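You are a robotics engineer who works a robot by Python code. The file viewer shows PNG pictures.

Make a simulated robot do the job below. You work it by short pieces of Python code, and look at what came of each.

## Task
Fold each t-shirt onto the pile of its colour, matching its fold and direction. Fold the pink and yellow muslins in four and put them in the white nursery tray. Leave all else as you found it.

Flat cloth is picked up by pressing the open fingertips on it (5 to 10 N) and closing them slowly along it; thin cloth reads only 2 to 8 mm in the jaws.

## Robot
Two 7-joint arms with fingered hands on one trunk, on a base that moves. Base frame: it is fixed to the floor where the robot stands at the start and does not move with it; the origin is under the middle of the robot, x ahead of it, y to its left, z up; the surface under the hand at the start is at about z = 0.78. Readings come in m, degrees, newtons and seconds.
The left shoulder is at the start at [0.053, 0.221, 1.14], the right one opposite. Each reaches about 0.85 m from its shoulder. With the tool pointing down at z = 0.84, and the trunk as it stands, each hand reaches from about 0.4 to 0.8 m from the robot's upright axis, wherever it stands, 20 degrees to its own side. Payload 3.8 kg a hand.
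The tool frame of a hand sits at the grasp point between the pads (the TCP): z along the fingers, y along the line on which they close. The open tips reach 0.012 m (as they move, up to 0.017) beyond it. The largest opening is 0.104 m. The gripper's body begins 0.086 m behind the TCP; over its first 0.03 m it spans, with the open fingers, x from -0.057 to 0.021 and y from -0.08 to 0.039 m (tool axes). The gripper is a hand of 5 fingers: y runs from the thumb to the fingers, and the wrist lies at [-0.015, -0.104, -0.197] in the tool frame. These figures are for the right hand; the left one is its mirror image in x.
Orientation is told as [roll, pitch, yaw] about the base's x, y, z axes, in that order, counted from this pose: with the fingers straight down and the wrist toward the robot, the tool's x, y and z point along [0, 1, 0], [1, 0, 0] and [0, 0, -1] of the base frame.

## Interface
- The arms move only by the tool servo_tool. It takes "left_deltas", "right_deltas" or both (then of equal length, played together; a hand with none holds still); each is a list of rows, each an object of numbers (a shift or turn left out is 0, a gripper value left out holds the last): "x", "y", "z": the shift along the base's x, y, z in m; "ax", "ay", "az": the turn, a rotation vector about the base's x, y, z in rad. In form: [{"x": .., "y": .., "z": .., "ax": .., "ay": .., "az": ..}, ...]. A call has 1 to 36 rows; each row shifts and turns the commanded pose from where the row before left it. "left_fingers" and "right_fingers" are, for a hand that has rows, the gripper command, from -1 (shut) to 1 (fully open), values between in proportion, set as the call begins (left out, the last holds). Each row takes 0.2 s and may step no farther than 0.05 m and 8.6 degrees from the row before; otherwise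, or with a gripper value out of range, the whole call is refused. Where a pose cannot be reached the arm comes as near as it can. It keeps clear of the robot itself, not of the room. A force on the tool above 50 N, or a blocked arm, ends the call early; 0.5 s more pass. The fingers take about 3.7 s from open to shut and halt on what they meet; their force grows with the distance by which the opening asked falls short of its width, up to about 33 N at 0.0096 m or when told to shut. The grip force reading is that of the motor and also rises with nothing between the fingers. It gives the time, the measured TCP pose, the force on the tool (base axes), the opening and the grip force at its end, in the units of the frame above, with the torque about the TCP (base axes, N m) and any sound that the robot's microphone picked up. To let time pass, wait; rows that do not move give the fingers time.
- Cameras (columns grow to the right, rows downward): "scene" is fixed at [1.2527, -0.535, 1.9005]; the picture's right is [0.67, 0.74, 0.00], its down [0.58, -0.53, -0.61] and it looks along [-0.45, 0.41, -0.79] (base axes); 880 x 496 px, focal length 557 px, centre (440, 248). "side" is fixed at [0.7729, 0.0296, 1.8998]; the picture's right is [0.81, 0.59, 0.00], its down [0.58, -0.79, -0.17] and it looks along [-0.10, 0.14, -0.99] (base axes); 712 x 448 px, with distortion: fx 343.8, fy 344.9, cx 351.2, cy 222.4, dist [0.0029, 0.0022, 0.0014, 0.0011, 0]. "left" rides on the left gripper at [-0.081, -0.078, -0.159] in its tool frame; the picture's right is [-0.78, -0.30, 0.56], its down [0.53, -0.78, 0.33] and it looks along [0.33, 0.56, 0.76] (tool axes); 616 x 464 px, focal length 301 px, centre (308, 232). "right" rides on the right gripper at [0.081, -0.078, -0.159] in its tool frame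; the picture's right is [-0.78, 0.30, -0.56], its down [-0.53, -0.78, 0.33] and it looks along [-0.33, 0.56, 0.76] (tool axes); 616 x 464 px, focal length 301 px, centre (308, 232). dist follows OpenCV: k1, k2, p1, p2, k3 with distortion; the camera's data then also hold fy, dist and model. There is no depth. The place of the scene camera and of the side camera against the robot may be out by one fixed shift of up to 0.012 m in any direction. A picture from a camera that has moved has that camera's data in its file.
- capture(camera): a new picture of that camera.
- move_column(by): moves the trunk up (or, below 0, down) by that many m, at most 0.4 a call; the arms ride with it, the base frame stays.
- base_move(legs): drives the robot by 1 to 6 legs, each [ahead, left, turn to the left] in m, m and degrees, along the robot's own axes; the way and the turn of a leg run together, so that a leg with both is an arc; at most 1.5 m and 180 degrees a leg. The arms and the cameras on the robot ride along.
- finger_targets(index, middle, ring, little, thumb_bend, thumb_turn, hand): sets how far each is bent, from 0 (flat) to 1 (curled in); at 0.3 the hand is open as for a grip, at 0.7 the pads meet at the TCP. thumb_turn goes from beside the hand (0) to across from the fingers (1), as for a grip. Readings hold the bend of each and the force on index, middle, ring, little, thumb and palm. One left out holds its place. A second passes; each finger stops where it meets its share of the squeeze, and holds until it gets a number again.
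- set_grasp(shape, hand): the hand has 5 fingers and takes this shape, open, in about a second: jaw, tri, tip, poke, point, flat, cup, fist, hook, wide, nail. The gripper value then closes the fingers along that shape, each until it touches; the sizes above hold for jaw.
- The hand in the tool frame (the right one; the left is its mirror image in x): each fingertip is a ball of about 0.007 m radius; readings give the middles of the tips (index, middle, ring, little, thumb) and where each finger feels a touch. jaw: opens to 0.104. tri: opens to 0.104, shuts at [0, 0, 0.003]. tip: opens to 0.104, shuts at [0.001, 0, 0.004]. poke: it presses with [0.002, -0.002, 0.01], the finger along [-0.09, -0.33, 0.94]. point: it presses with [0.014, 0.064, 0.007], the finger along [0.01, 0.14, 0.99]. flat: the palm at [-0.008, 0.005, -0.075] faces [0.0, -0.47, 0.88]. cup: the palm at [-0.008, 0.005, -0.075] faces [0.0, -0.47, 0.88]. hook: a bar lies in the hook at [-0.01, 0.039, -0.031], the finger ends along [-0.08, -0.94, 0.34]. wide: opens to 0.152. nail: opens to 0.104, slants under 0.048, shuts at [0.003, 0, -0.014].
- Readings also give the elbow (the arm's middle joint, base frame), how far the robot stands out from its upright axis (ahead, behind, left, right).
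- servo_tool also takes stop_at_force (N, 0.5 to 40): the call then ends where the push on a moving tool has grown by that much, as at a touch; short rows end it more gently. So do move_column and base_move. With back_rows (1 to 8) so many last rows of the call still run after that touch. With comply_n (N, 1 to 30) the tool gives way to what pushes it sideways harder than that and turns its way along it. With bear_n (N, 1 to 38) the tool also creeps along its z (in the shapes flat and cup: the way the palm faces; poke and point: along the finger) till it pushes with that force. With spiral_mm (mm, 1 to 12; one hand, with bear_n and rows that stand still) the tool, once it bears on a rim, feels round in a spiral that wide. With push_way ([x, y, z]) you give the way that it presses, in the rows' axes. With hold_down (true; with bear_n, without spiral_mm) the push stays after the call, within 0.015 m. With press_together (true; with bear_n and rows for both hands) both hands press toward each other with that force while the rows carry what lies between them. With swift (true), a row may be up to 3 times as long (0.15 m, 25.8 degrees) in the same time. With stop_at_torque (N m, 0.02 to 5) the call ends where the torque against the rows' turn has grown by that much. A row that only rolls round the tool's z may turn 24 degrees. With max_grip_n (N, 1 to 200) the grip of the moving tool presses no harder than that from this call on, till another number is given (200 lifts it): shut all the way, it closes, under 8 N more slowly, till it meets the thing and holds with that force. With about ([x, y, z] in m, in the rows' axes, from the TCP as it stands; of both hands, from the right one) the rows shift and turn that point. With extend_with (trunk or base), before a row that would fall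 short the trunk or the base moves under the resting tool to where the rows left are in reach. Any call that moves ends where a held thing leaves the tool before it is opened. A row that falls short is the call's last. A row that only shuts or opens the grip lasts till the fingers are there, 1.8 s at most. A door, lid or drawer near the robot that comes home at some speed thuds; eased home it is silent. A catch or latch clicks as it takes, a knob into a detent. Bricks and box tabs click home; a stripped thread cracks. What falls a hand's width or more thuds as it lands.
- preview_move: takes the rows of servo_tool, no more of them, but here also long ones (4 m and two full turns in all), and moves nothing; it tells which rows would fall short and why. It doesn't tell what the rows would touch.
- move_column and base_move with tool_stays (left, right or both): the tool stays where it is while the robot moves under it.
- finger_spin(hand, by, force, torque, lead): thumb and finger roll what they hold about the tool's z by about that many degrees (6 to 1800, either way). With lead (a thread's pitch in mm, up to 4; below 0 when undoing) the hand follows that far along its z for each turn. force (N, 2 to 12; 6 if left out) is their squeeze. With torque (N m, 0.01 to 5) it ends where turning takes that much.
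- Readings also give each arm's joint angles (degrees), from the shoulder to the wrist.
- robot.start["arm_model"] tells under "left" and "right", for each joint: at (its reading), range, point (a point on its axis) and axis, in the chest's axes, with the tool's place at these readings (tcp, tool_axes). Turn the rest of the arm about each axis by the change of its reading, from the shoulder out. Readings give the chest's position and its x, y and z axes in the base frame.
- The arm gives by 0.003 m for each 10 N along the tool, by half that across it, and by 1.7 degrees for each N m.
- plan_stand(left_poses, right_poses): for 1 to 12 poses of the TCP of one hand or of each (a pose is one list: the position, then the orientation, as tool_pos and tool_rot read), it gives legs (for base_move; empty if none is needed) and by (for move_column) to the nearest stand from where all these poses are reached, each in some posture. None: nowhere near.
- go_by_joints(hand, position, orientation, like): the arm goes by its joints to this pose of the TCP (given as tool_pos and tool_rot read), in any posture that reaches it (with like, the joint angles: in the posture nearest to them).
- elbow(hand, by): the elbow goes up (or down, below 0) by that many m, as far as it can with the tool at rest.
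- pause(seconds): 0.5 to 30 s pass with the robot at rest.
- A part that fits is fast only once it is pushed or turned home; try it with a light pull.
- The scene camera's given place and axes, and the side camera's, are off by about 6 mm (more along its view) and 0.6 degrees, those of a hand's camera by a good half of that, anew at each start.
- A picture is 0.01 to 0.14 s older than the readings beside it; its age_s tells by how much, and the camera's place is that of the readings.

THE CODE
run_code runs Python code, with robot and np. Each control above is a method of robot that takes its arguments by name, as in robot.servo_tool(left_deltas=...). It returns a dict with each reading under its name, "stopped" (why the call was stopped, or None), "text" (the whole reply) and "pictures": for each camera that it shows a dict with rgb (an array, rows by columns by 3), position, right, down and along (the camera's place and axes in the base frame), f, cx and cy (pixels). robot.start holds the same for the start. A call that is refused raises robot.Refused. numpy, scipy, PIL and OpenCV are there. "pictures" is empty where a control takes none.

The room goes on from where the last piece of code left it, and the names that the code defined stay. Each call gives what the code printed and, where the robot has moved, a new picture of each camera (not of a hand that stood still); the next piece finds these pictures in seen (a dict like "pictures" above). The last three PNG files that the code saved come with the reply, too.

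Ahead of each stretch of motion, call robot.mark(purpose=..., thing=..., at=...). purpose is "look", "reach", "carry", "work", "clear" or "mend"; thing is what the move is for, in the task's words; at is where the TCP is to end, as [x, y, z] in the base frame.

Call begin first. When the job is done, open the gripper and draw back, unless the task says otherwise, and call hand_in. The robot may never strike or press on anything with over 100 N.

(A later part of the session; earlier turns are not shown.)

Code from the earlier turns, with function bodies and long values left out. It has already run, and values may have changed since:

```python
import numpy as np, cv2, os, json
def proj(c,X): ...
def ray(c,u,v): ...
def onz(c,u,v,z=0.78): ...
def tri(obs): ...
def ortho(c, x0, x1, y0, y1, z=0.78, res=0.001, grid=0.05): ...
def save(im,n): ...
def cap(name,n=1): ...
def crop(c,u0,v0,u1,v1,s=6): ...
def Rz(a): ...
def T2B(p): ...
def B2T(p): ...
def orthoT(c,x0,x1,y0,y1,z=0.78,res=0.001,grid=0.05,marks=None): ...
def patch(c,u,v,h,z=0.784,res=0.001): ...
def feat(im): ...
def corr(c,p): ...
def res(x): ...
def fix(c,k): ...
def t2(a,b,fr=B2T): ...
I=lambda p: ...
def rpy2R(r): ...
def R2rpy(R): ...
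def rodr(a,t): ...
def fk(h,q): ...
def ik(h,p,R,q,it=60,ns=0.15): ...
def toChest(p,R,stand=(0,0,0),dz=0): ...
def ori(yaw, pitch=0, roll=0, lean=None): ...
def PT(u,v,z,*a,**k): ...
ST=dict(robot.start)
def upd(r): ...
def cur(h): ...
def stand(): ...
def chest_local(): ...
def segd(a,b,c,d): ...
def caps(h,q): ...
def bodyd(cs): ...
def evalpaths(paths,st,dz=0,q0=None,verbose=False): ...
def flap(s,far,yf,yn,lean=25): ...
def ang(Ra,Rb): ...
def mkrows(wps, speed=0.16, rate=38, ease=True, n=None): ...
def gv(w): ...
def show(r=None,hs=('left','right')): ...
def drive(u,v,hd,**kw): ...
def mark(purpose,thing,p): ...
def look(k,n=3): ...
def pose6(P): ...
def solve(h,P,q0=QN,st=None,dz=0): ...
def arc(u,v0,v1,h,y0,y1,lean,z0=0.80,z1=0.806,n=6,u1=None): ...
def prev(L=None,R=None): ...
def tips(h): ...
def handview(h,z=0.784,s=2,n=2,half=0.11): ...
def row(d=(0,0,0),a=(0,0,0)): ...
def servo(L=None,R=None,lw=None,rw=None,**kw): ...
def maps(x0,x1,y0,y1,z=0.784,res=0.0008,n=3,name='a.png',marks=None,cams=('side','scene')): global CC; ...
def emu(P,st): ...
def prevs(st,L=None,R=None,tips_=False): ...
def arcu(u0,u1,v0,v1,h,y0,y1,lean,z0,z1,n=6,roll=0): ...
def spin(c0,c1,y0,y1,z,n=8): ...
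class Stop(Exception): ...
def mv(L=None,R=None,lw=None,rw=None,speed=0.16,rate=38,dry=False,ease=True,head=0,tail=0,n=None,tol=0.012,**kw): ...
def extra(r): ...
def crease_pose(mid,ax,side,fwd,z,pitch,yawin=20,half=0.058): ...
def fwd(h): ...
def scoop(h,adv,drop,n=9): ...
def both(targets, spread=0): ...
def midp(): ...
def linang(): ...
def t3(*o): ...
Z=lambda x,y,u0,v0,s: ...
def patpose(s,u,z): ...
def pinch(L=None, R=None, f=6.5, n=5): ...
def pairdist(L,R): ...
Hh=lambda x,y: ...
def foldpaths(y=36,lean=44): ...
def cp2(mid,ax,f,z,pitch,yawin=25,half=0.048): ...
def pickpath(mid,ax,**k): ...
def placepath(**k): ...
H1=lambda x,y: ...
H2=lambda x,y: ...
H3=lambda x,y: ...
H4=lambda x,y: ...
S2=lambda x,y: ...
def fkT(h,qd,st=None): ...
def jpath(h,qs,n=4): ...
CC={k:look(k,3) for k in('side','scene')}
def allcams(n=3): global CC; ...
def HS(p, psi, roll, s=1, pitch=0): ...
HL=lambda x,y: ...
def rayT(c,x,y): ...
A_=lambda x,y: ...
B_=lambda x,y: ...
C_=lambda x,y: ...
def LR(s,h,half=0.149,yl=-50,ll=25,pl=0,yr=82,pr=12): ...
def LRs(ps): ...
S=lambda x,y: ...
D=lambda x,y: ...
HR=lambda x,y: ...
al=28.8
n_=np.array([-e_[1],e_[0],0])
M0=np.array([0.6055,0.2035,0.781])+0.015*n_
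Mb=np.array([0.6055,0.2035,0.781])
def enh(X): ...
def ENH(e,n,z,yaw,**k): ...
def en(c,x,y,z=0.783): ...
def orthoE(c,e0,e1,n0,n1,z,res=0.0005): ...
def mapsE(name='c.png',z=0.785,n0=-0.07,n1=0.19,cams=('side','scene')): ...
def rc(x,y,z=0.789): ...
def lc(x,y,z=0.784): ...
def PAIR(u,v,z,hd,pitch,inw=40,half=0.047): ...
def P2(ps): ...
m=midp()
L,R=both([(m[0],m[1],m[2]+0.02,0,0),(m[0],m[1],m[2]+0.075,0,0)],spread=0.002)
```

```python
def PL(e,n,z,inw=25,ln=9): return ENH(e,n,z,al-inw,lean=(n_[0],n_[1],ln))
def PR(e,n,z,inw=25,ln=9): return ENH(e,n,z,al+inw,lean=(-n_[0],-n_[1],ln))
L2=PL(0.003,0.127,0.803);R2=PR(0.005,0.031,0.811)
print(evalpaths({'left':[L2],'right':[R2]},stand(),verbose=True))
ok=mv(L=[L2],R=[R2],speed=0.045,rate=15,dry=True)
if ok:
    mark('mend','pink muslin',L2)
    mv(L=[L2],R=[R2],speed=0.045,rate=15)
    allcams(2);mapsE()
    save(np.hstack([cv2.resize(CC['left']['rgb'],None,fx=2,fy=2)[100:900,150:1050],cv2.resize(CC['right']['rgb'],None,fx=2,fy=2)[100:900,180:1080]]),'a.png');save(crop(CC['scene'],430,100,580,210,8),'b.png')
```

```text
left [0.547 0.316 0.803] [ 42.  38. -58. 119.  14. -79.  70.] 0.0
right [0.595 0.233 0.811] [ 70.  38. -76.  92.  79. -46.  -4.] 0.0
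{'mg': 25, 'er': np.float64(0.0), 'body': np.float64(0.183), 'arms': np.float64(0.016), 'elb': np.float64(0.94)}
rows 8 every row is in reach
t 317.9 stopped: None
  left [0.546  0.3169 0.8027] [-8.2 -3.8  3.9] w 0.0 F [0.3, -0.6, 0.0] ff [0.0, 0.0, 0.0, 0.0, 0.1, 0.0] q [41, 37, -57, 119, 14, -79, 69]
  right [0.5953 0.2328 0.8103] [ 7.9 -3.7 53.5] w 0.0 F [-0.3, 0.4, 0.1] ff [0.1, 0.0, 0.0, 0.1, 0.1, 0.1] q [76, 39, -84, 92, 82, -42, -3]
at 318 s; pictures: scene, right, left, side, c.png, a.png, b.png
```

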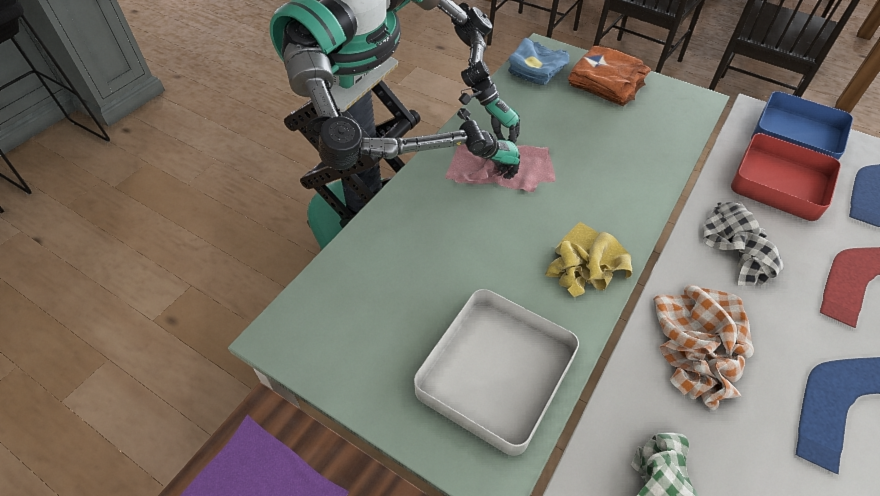

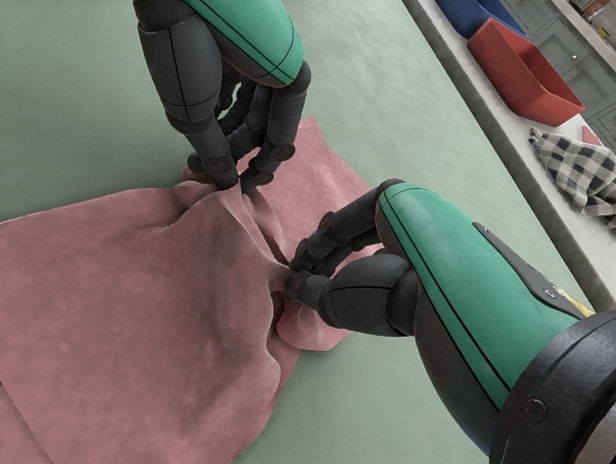

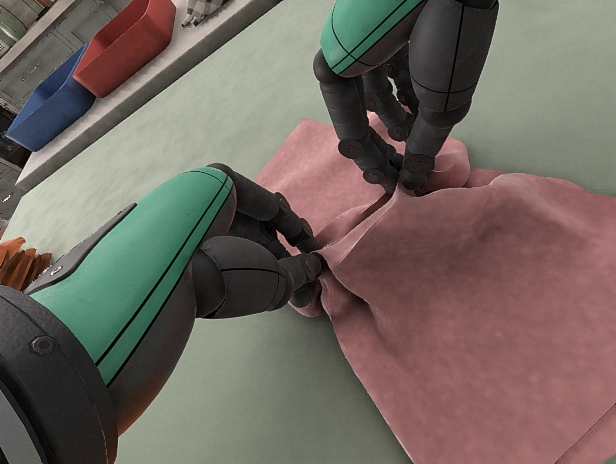

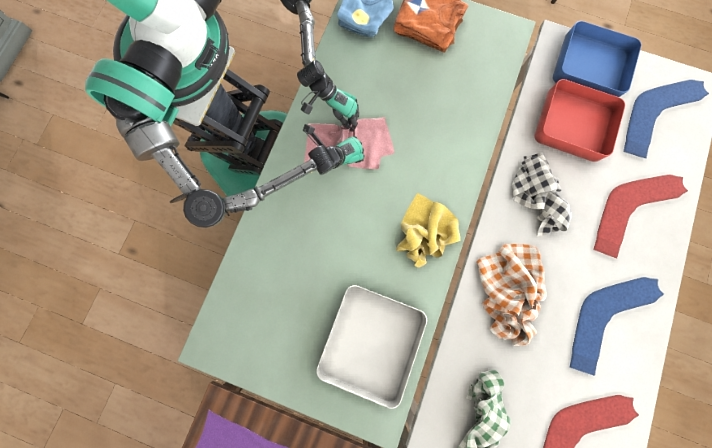

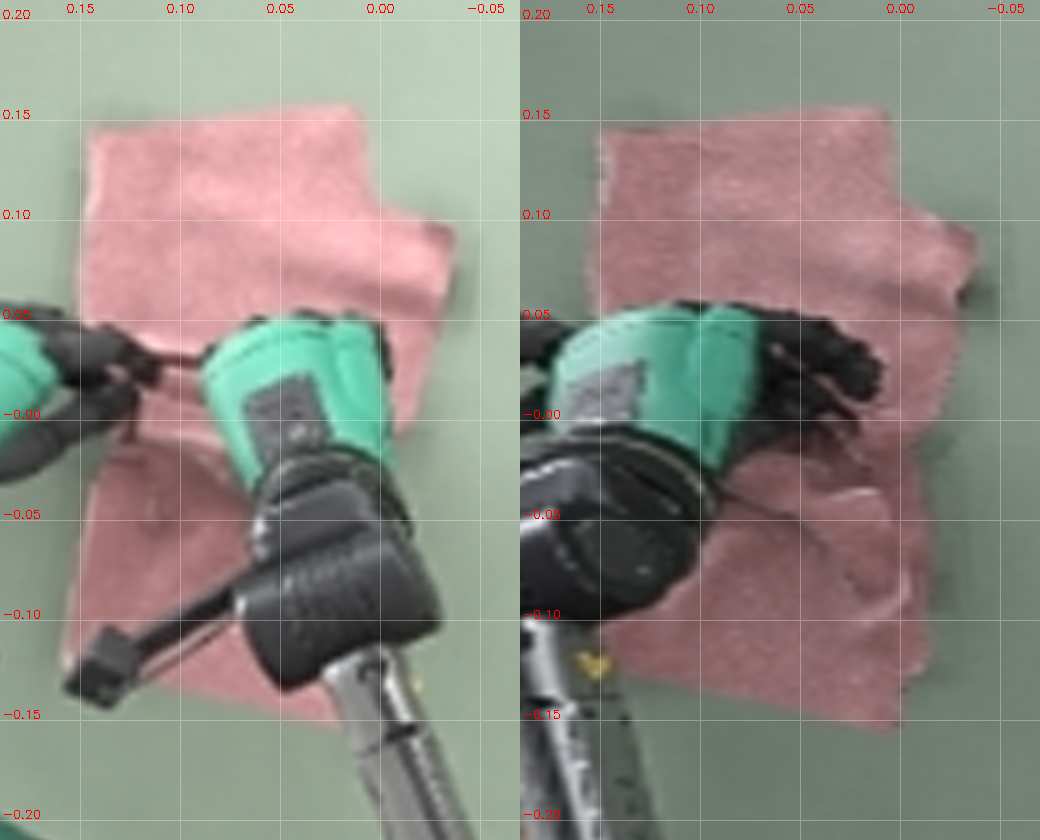

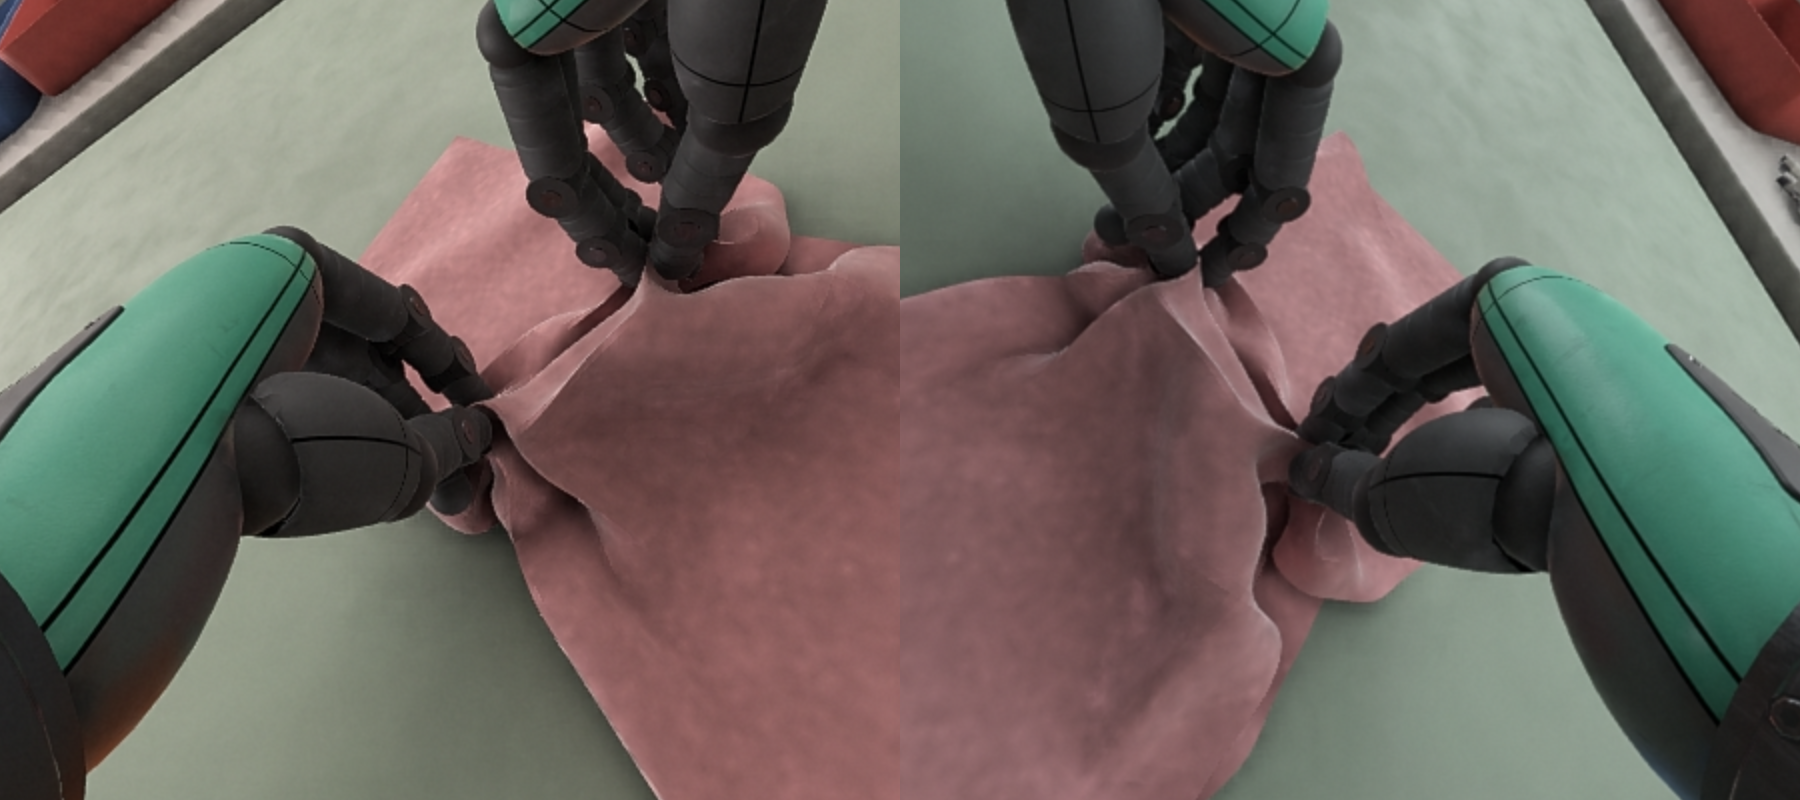

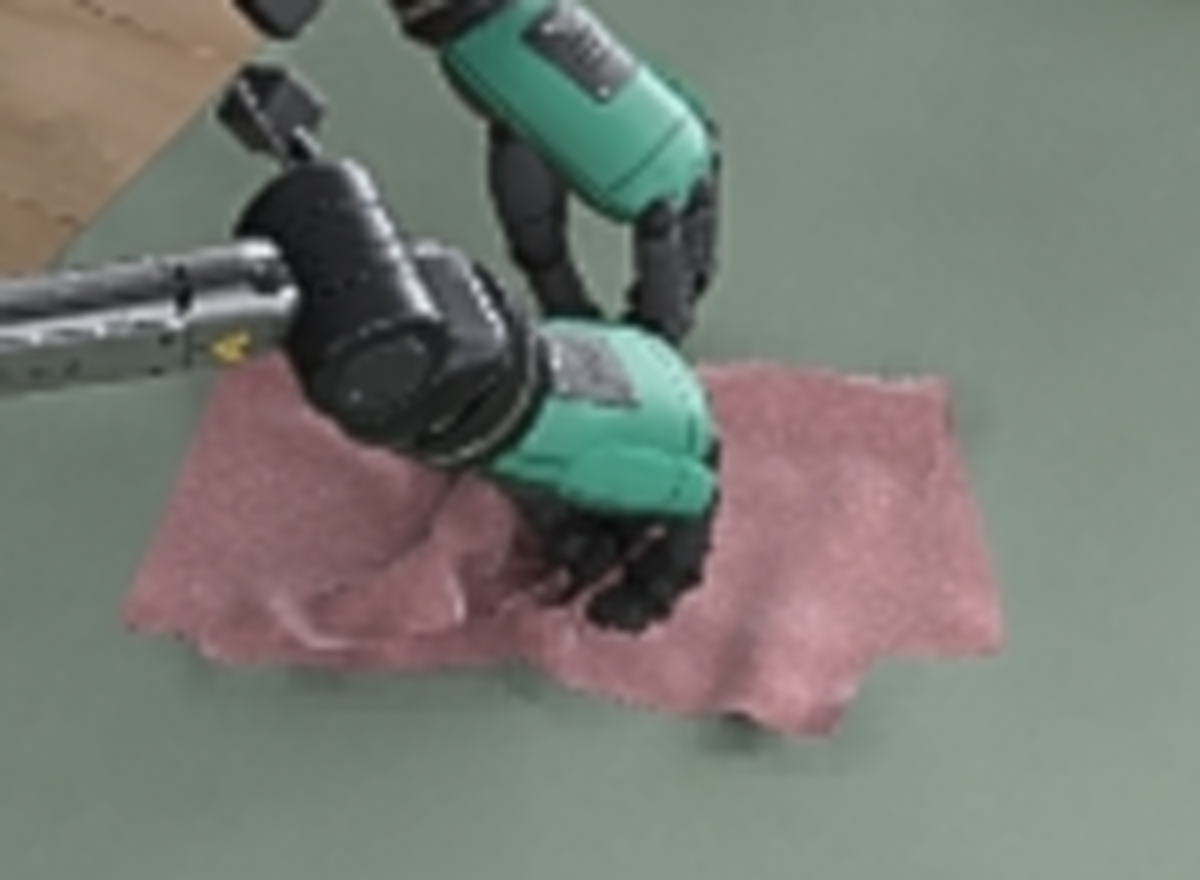

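```python
dn=[row((0,0,-0.006)),row((0,0,-0.004)),row()]
servo(dn,dn,bear_n=4)
servo([row()]*12,[row()]*12,lw=0.066,rw=0.066,bear_n=4)
allcams(2);mapsE()
save(np.hstack([cv2.resize(CC['left']['rgb'],None,fx=2,fy=2)[100:900,150:1050],cv2.resize(CC['right']['rgb'],None,fx=2,fy=2)[100:900,180:1080]]),'a.png');save(crop(CC['scene'],430,100,580,210,8),'b.png')
for h in('left','right'): print(h,[enh(t).tolist() for t in tips(h)])
```

```text
t 319.2 stopped: None
  left [0.5471 0.316  0.7903] [-8.1 -3.9  3.8] w 0.0 F [0.3, 0.3, 4.3] ff [0.0, 0.0, 0.1, 0.0, 0.0, 0.1] q [40, 37, -57, 117, 12, -77, 70]
  right [0.5943 0.2334 0.8012] [ 7.8 -3.8 53.6] w 0.0 F [-0.7, 1.1, 2.8] ff [0.0, 0.0, 0.0, 0.0, 0.0, 0.1] q [75, 39, -84, 91, 82, -41, -3]
t 326.5 stopped: None
  left [0.5473 0.3157 0.7911] [-8.2 -3.9  3.8] w 0.0207 F [0.9, 0.1, 4.3] ff [0.0, 0.0, 0.0, 0.0, 0.7, 0.1] q [40, 37, -57, 117, 12, -77, 70]
  right [0.5947 0.2331 0.8003] [ 7.8 -3.7 53.5] w 0.0361 F [0.3, 0.5, 0.6] ff [0.1, 0.0, 0.1, 0.0, 0.0, 0.0] q [75, 39, -84, 91, 82, -41, -3]
left [[0.013, 0.115, 0.008], [0.022, 0.129, 0.006], [0.024, 0.146, 0.006], [0.033, 0.162, 0.017], [-0.013, 0.132, 0.006]]
right [[0.025, 0.048, 0.018], [0.033, 0.033, 0.015], [0.035, 0.016, 0.016], [0.043, 0.001, 0.027], [-0.017, 0.022, 0.015]]
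at 327 s; pictures: scene, right, left, side, c.png, a.png, b.png
```

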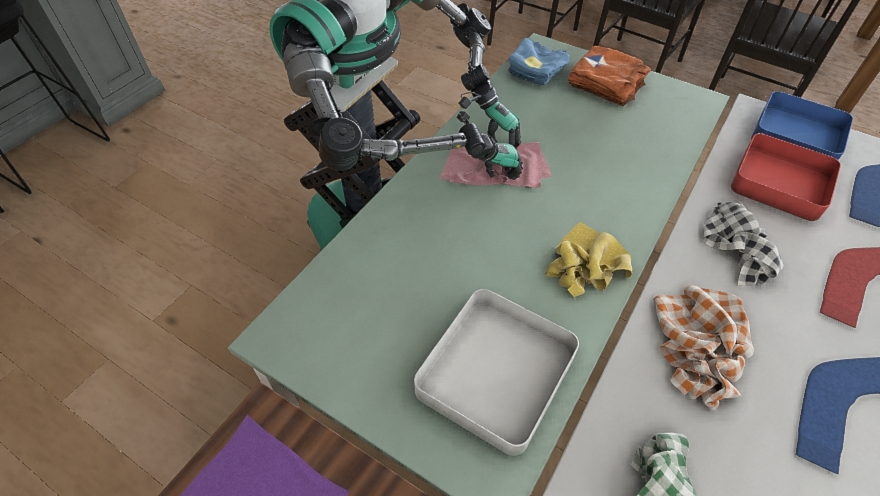

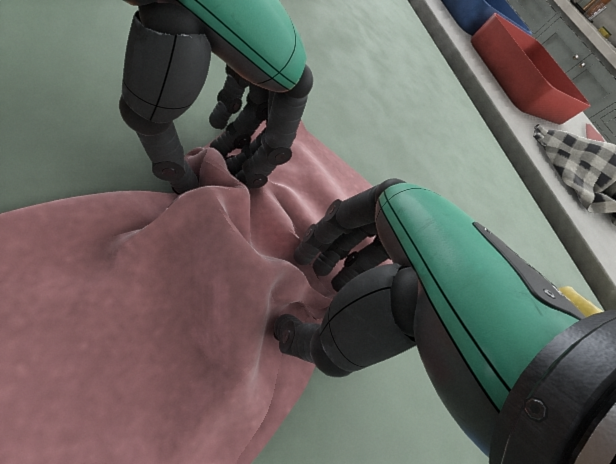

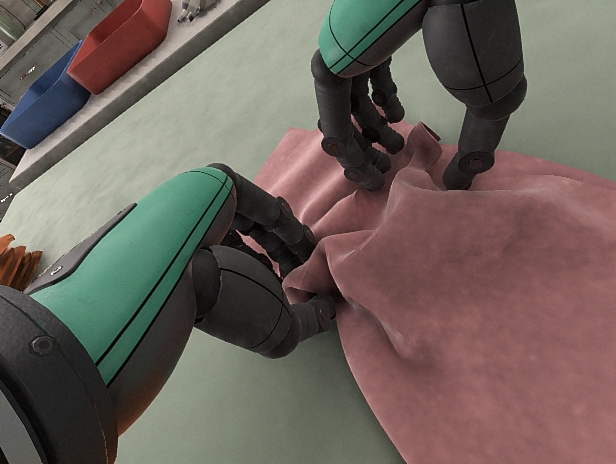

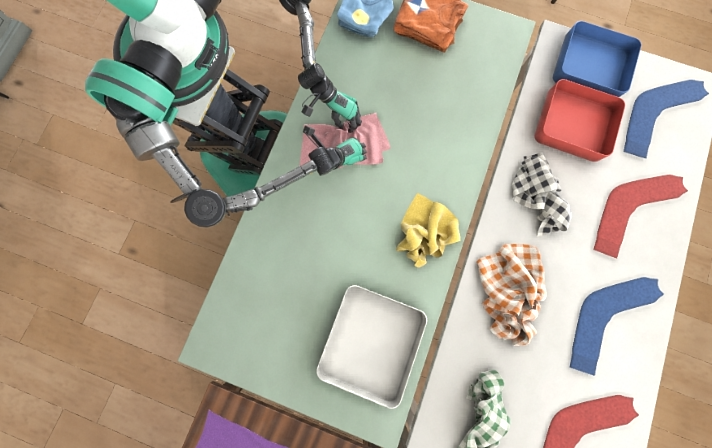

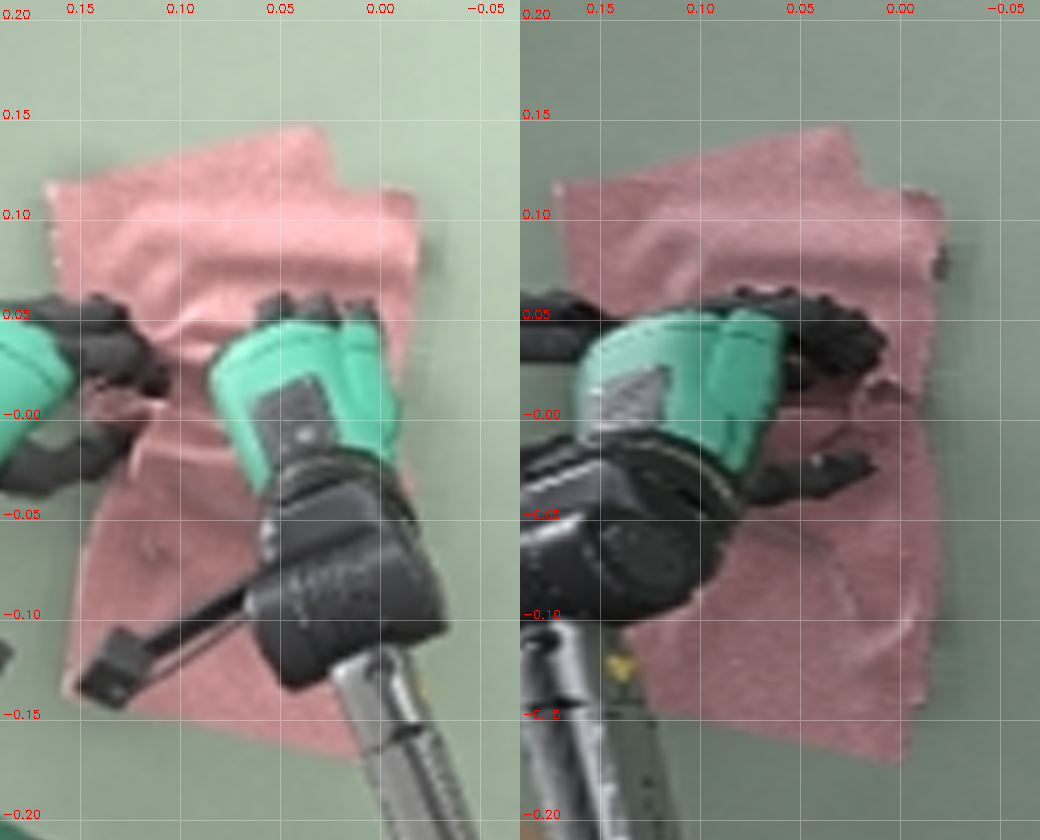

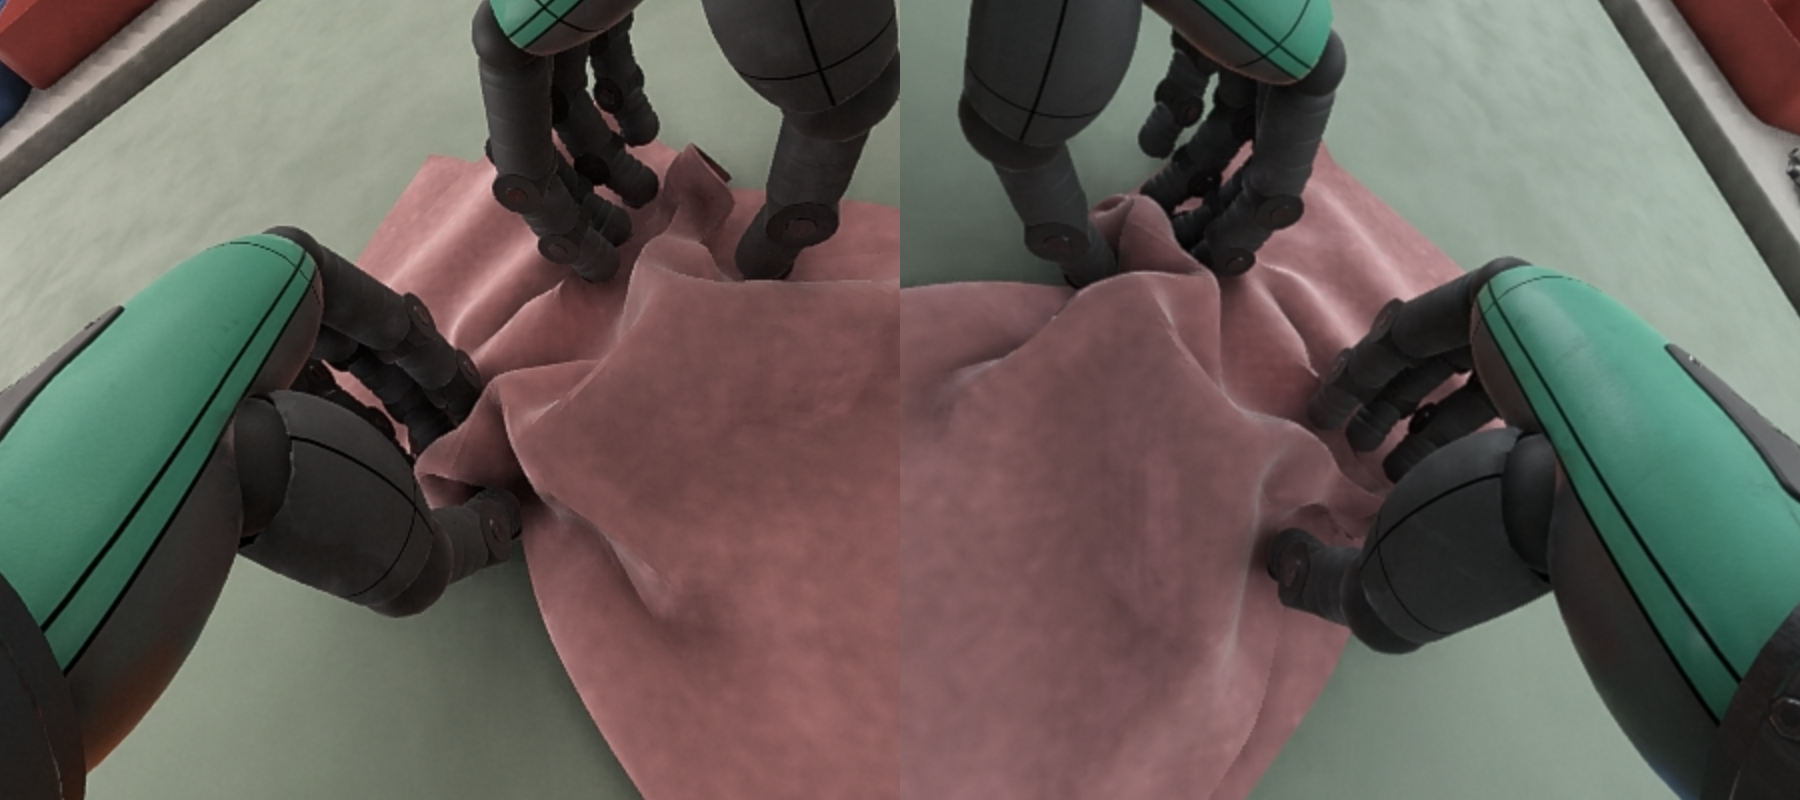

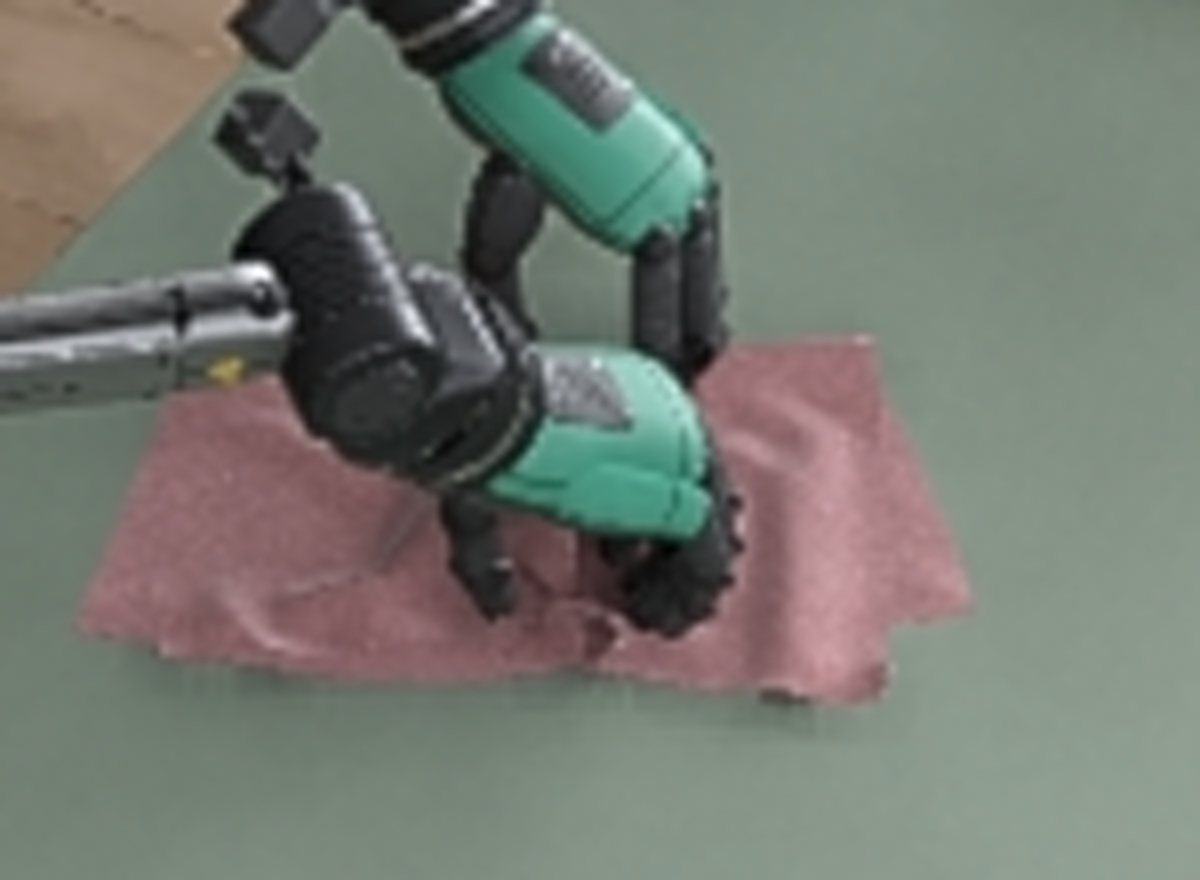

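```python
print({k:v for k,v in ST.items() if k.startswith('left') or k.startswith('right')})
allcams(4)
save(np.hstack([crop(CC['right'],170,200,400,464,3.5),crop(CC['left'],230,100,530,364,3.5)]),'a.png')
c=CC['right']
for xy in [(314,366),(290,410),(256,460),(264,415),(240,460)]: print(xy,en(c,*xy))
```

```text
{'left_tool_pos': [0.445, 0.4485, 0.7911], 'left_tool_rot': [-8.2, -3.9, 19.0], 'left_wrist_force': [0.9, 0.1, 4.3], 'left_torque': [-0.02, 0.09, -0.01], 'left_grip_width': 0.0207, 'left_gripper_force': 0.8, 'left_shape': 'jaw', 'left_bend': [0.65, 0.64, 0.67, 0.68, 0.6, 1.0], 'left_finger forces': [0.0, 0.0, 0.0, 0.0, 0.7, 0.1], 'left_fingertips': [[-0.0055, 0.0141, 0.0042], [0.0111, 0.016, 0.004], [0.027, 0.0104, 0.0007], [0.0436, 0.0124, -0.0123], [-0.0011, -0.0177, 0.0027]], 'left_joint angles': [40.1, 36.9, -57.2, 117.4, 12.3, -77.0, 69.6], 'left_elbow': [0.083, 0.6759, 0.9369], 'right_tool_pos': [0.5125, 0.3813, 0.8003], 'right_tool_rot': [7.8, -3.7, 68.7], 'right_wrist_force': [0.3, 0.5, 0.6], 'right_torque': [-0.03, 0.04, 0.02], 'right_grip_width': 0.0361, 'right_gripper_force': 0.5, 'right_shape': 'jaw', 'right_bend': [0.56, 0.55, 0.6, 0.6, 0.57, 1.0], 'right_finger forces': [0.1, 0.0, 0.1, 0.0, 0.0, 0.0], 'right_fingertips': [[0.0064, 0.0254, 0.0041], [-0.0108, 0.0263, 0.0041], [-0.0268, 0.021, 0.0006], [-0.0422, 0.0228, -0.0122], [0.0007, -0.0233, 0.0026]], 'right_joint angles': [74.9, 38.7, -84.1, 91.2, 81.5, -41.0, -3.3], 'right_elbow': [0.363, -0.0319, 1.0439], "left joints allow a turn about the tool's z of": [230.0, -70.0], "right joints allow a turn about the tool's z of": [180.0, -90.0], 'left_mean force': [0.87, 0.06, 4.25], 'right_mean force': [0.16, 0.35, 0.53], 'right hand out of reach, approached as far as the arm can': 'row 2 (row 2: joint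 4 at its end (1 is at the shoulder); short by 0.005 m and 1.0 degrees)', 'left_touch': [None, None, None, None, [0.0047, -0.0193, 0.0108]], 'right_touch': [None, None, None, None, [0.0031, -0.0269, 0.0125]]}
(314, 366) [-0.016 -0.012  0.002]
(290, 410) [-0.044 -0.016  0.002]
(256, 460) [-0.072 -0.017  0.002]
(264, 415) [-0.056 -0.006  0.002]
(240, 460) [-0.077 -0.011  0.002]
at 327 s; pictures: a.png
```

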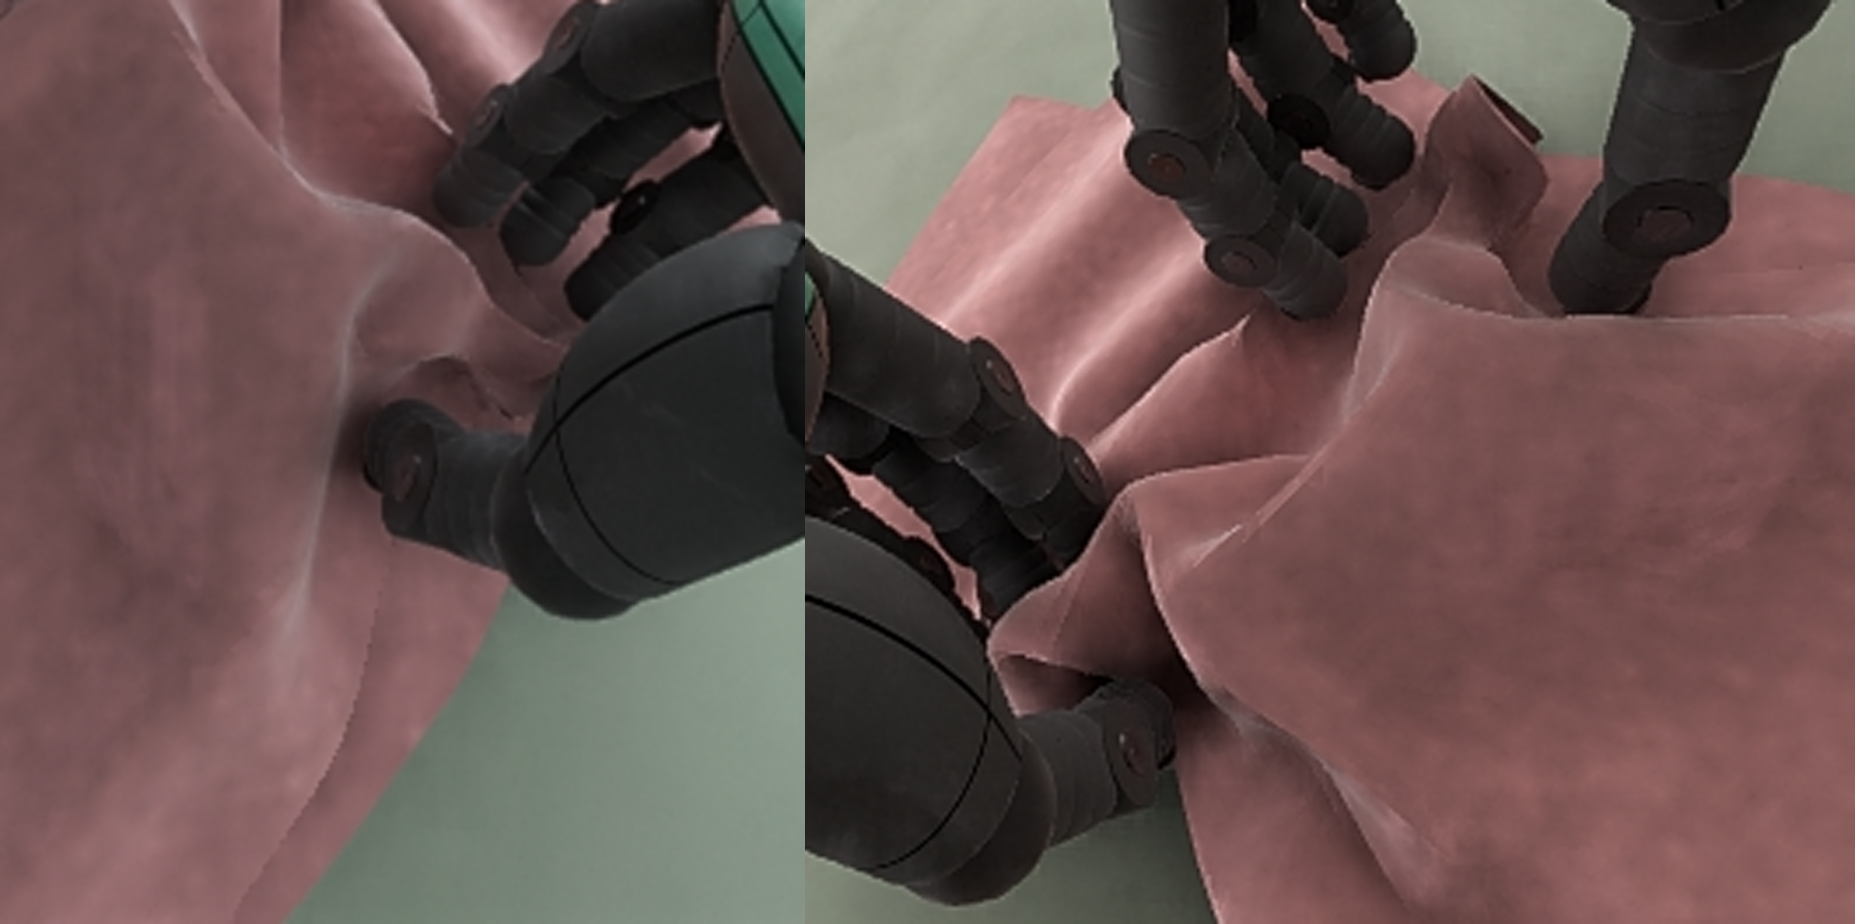

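```python
La=PL(0.003,0.127,0.835);Ra=PR(0.002,0.029,0.843)
Lb=ENH(0.04,0.10,0.858,4,lean=(n_[0],n_[1],4));Rb=ENH(-0.07,0.015,0.86,48,lean=(-n_[0],-n_[1],4))
Lc=ENH(0.095,0.012,0.85,9);Rc=ENH(-0.12,0.008,0.85,43)
print(evalpaths({'left':[La,Lb,Lc],'right':[Ra,Rb,Rc]},stand(),verbose=True))
print(M0,Mb)
if mv(L=[La,Lb,Lc],R=[Ra,Rb,Rc],speed=0.11,dry=True):
    mark('mend','pink muslin',Lc)
    mv(L=[La,Lb,Lc],R=[Ra,Rb,Rc],speed=0.11,lw=0.038,rw=0.038)
    allcams(3);mapsE()
    cl,iml=handview('left',s=2);cr,imr=handview('right',s=2)
    save(np.hstack([iml[150:900,250:1200],imr[150:900,100:1000]]),'a.png');save(crop(CC['scene'],430,100,580,210,8),'b.png')
```

```text
left [0.547 0.316 0.835] [ 46.  38. -57. 121.  18. -83.  71.] 0.0
left [0.592 0.31  0.858] [ 56.  31. -58. 110.  24. -87.  65.] 0.0
left [0.683 0.26  0.85 ] [ 68.  12. -63.  78.  23. -84.  63.] 0.0
right [0.593 0.23  0.843] [ 73.  40. -75.  95.  80. -49.  -2.] 0.0
right [0.537 0.183 0.86 ] [ 73.  54. -76. 115.  68. -52.  15.] 0.0
right [0.496 0.153 0.85 ] [ 70.  62. -77. 127.  57. -54.  26.] 0.0
{'mg': 17, 'er': np.float64(0.0), 'body': np.float64(0.167), 'arms': np.float64(0.018), 'elb': np.float64(0.96)}
[0.59827369 0.2166446  0.781     ] [0.6055 0.2035 0.781 ]
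rows 12 every row is in reach
t 329.4 stopped: None
  left [0.6817 0.2596 0.8489] [-0.   0.3  9.2] w 0.0381 F [0.0, 0.0, 0.3] ff [0.1, 0.0, 0.0, 0.1, 0.0, 0.0] q [64, 10, -57, 78, 18, -85, 59]
  right [0.4963 0.1516 0.8488] [ 0.1  0.2 43. ] w 0.0381 F [0.2, -0.1, 0.1] ff [0.0, 0.1, 0.0, 0.0, 0.0, 0.0] q [78, 62, -85, 127, 58, -51, 28]
at 329 s; pictures: scene, right, left, side, c.png, a.png, b.png
```

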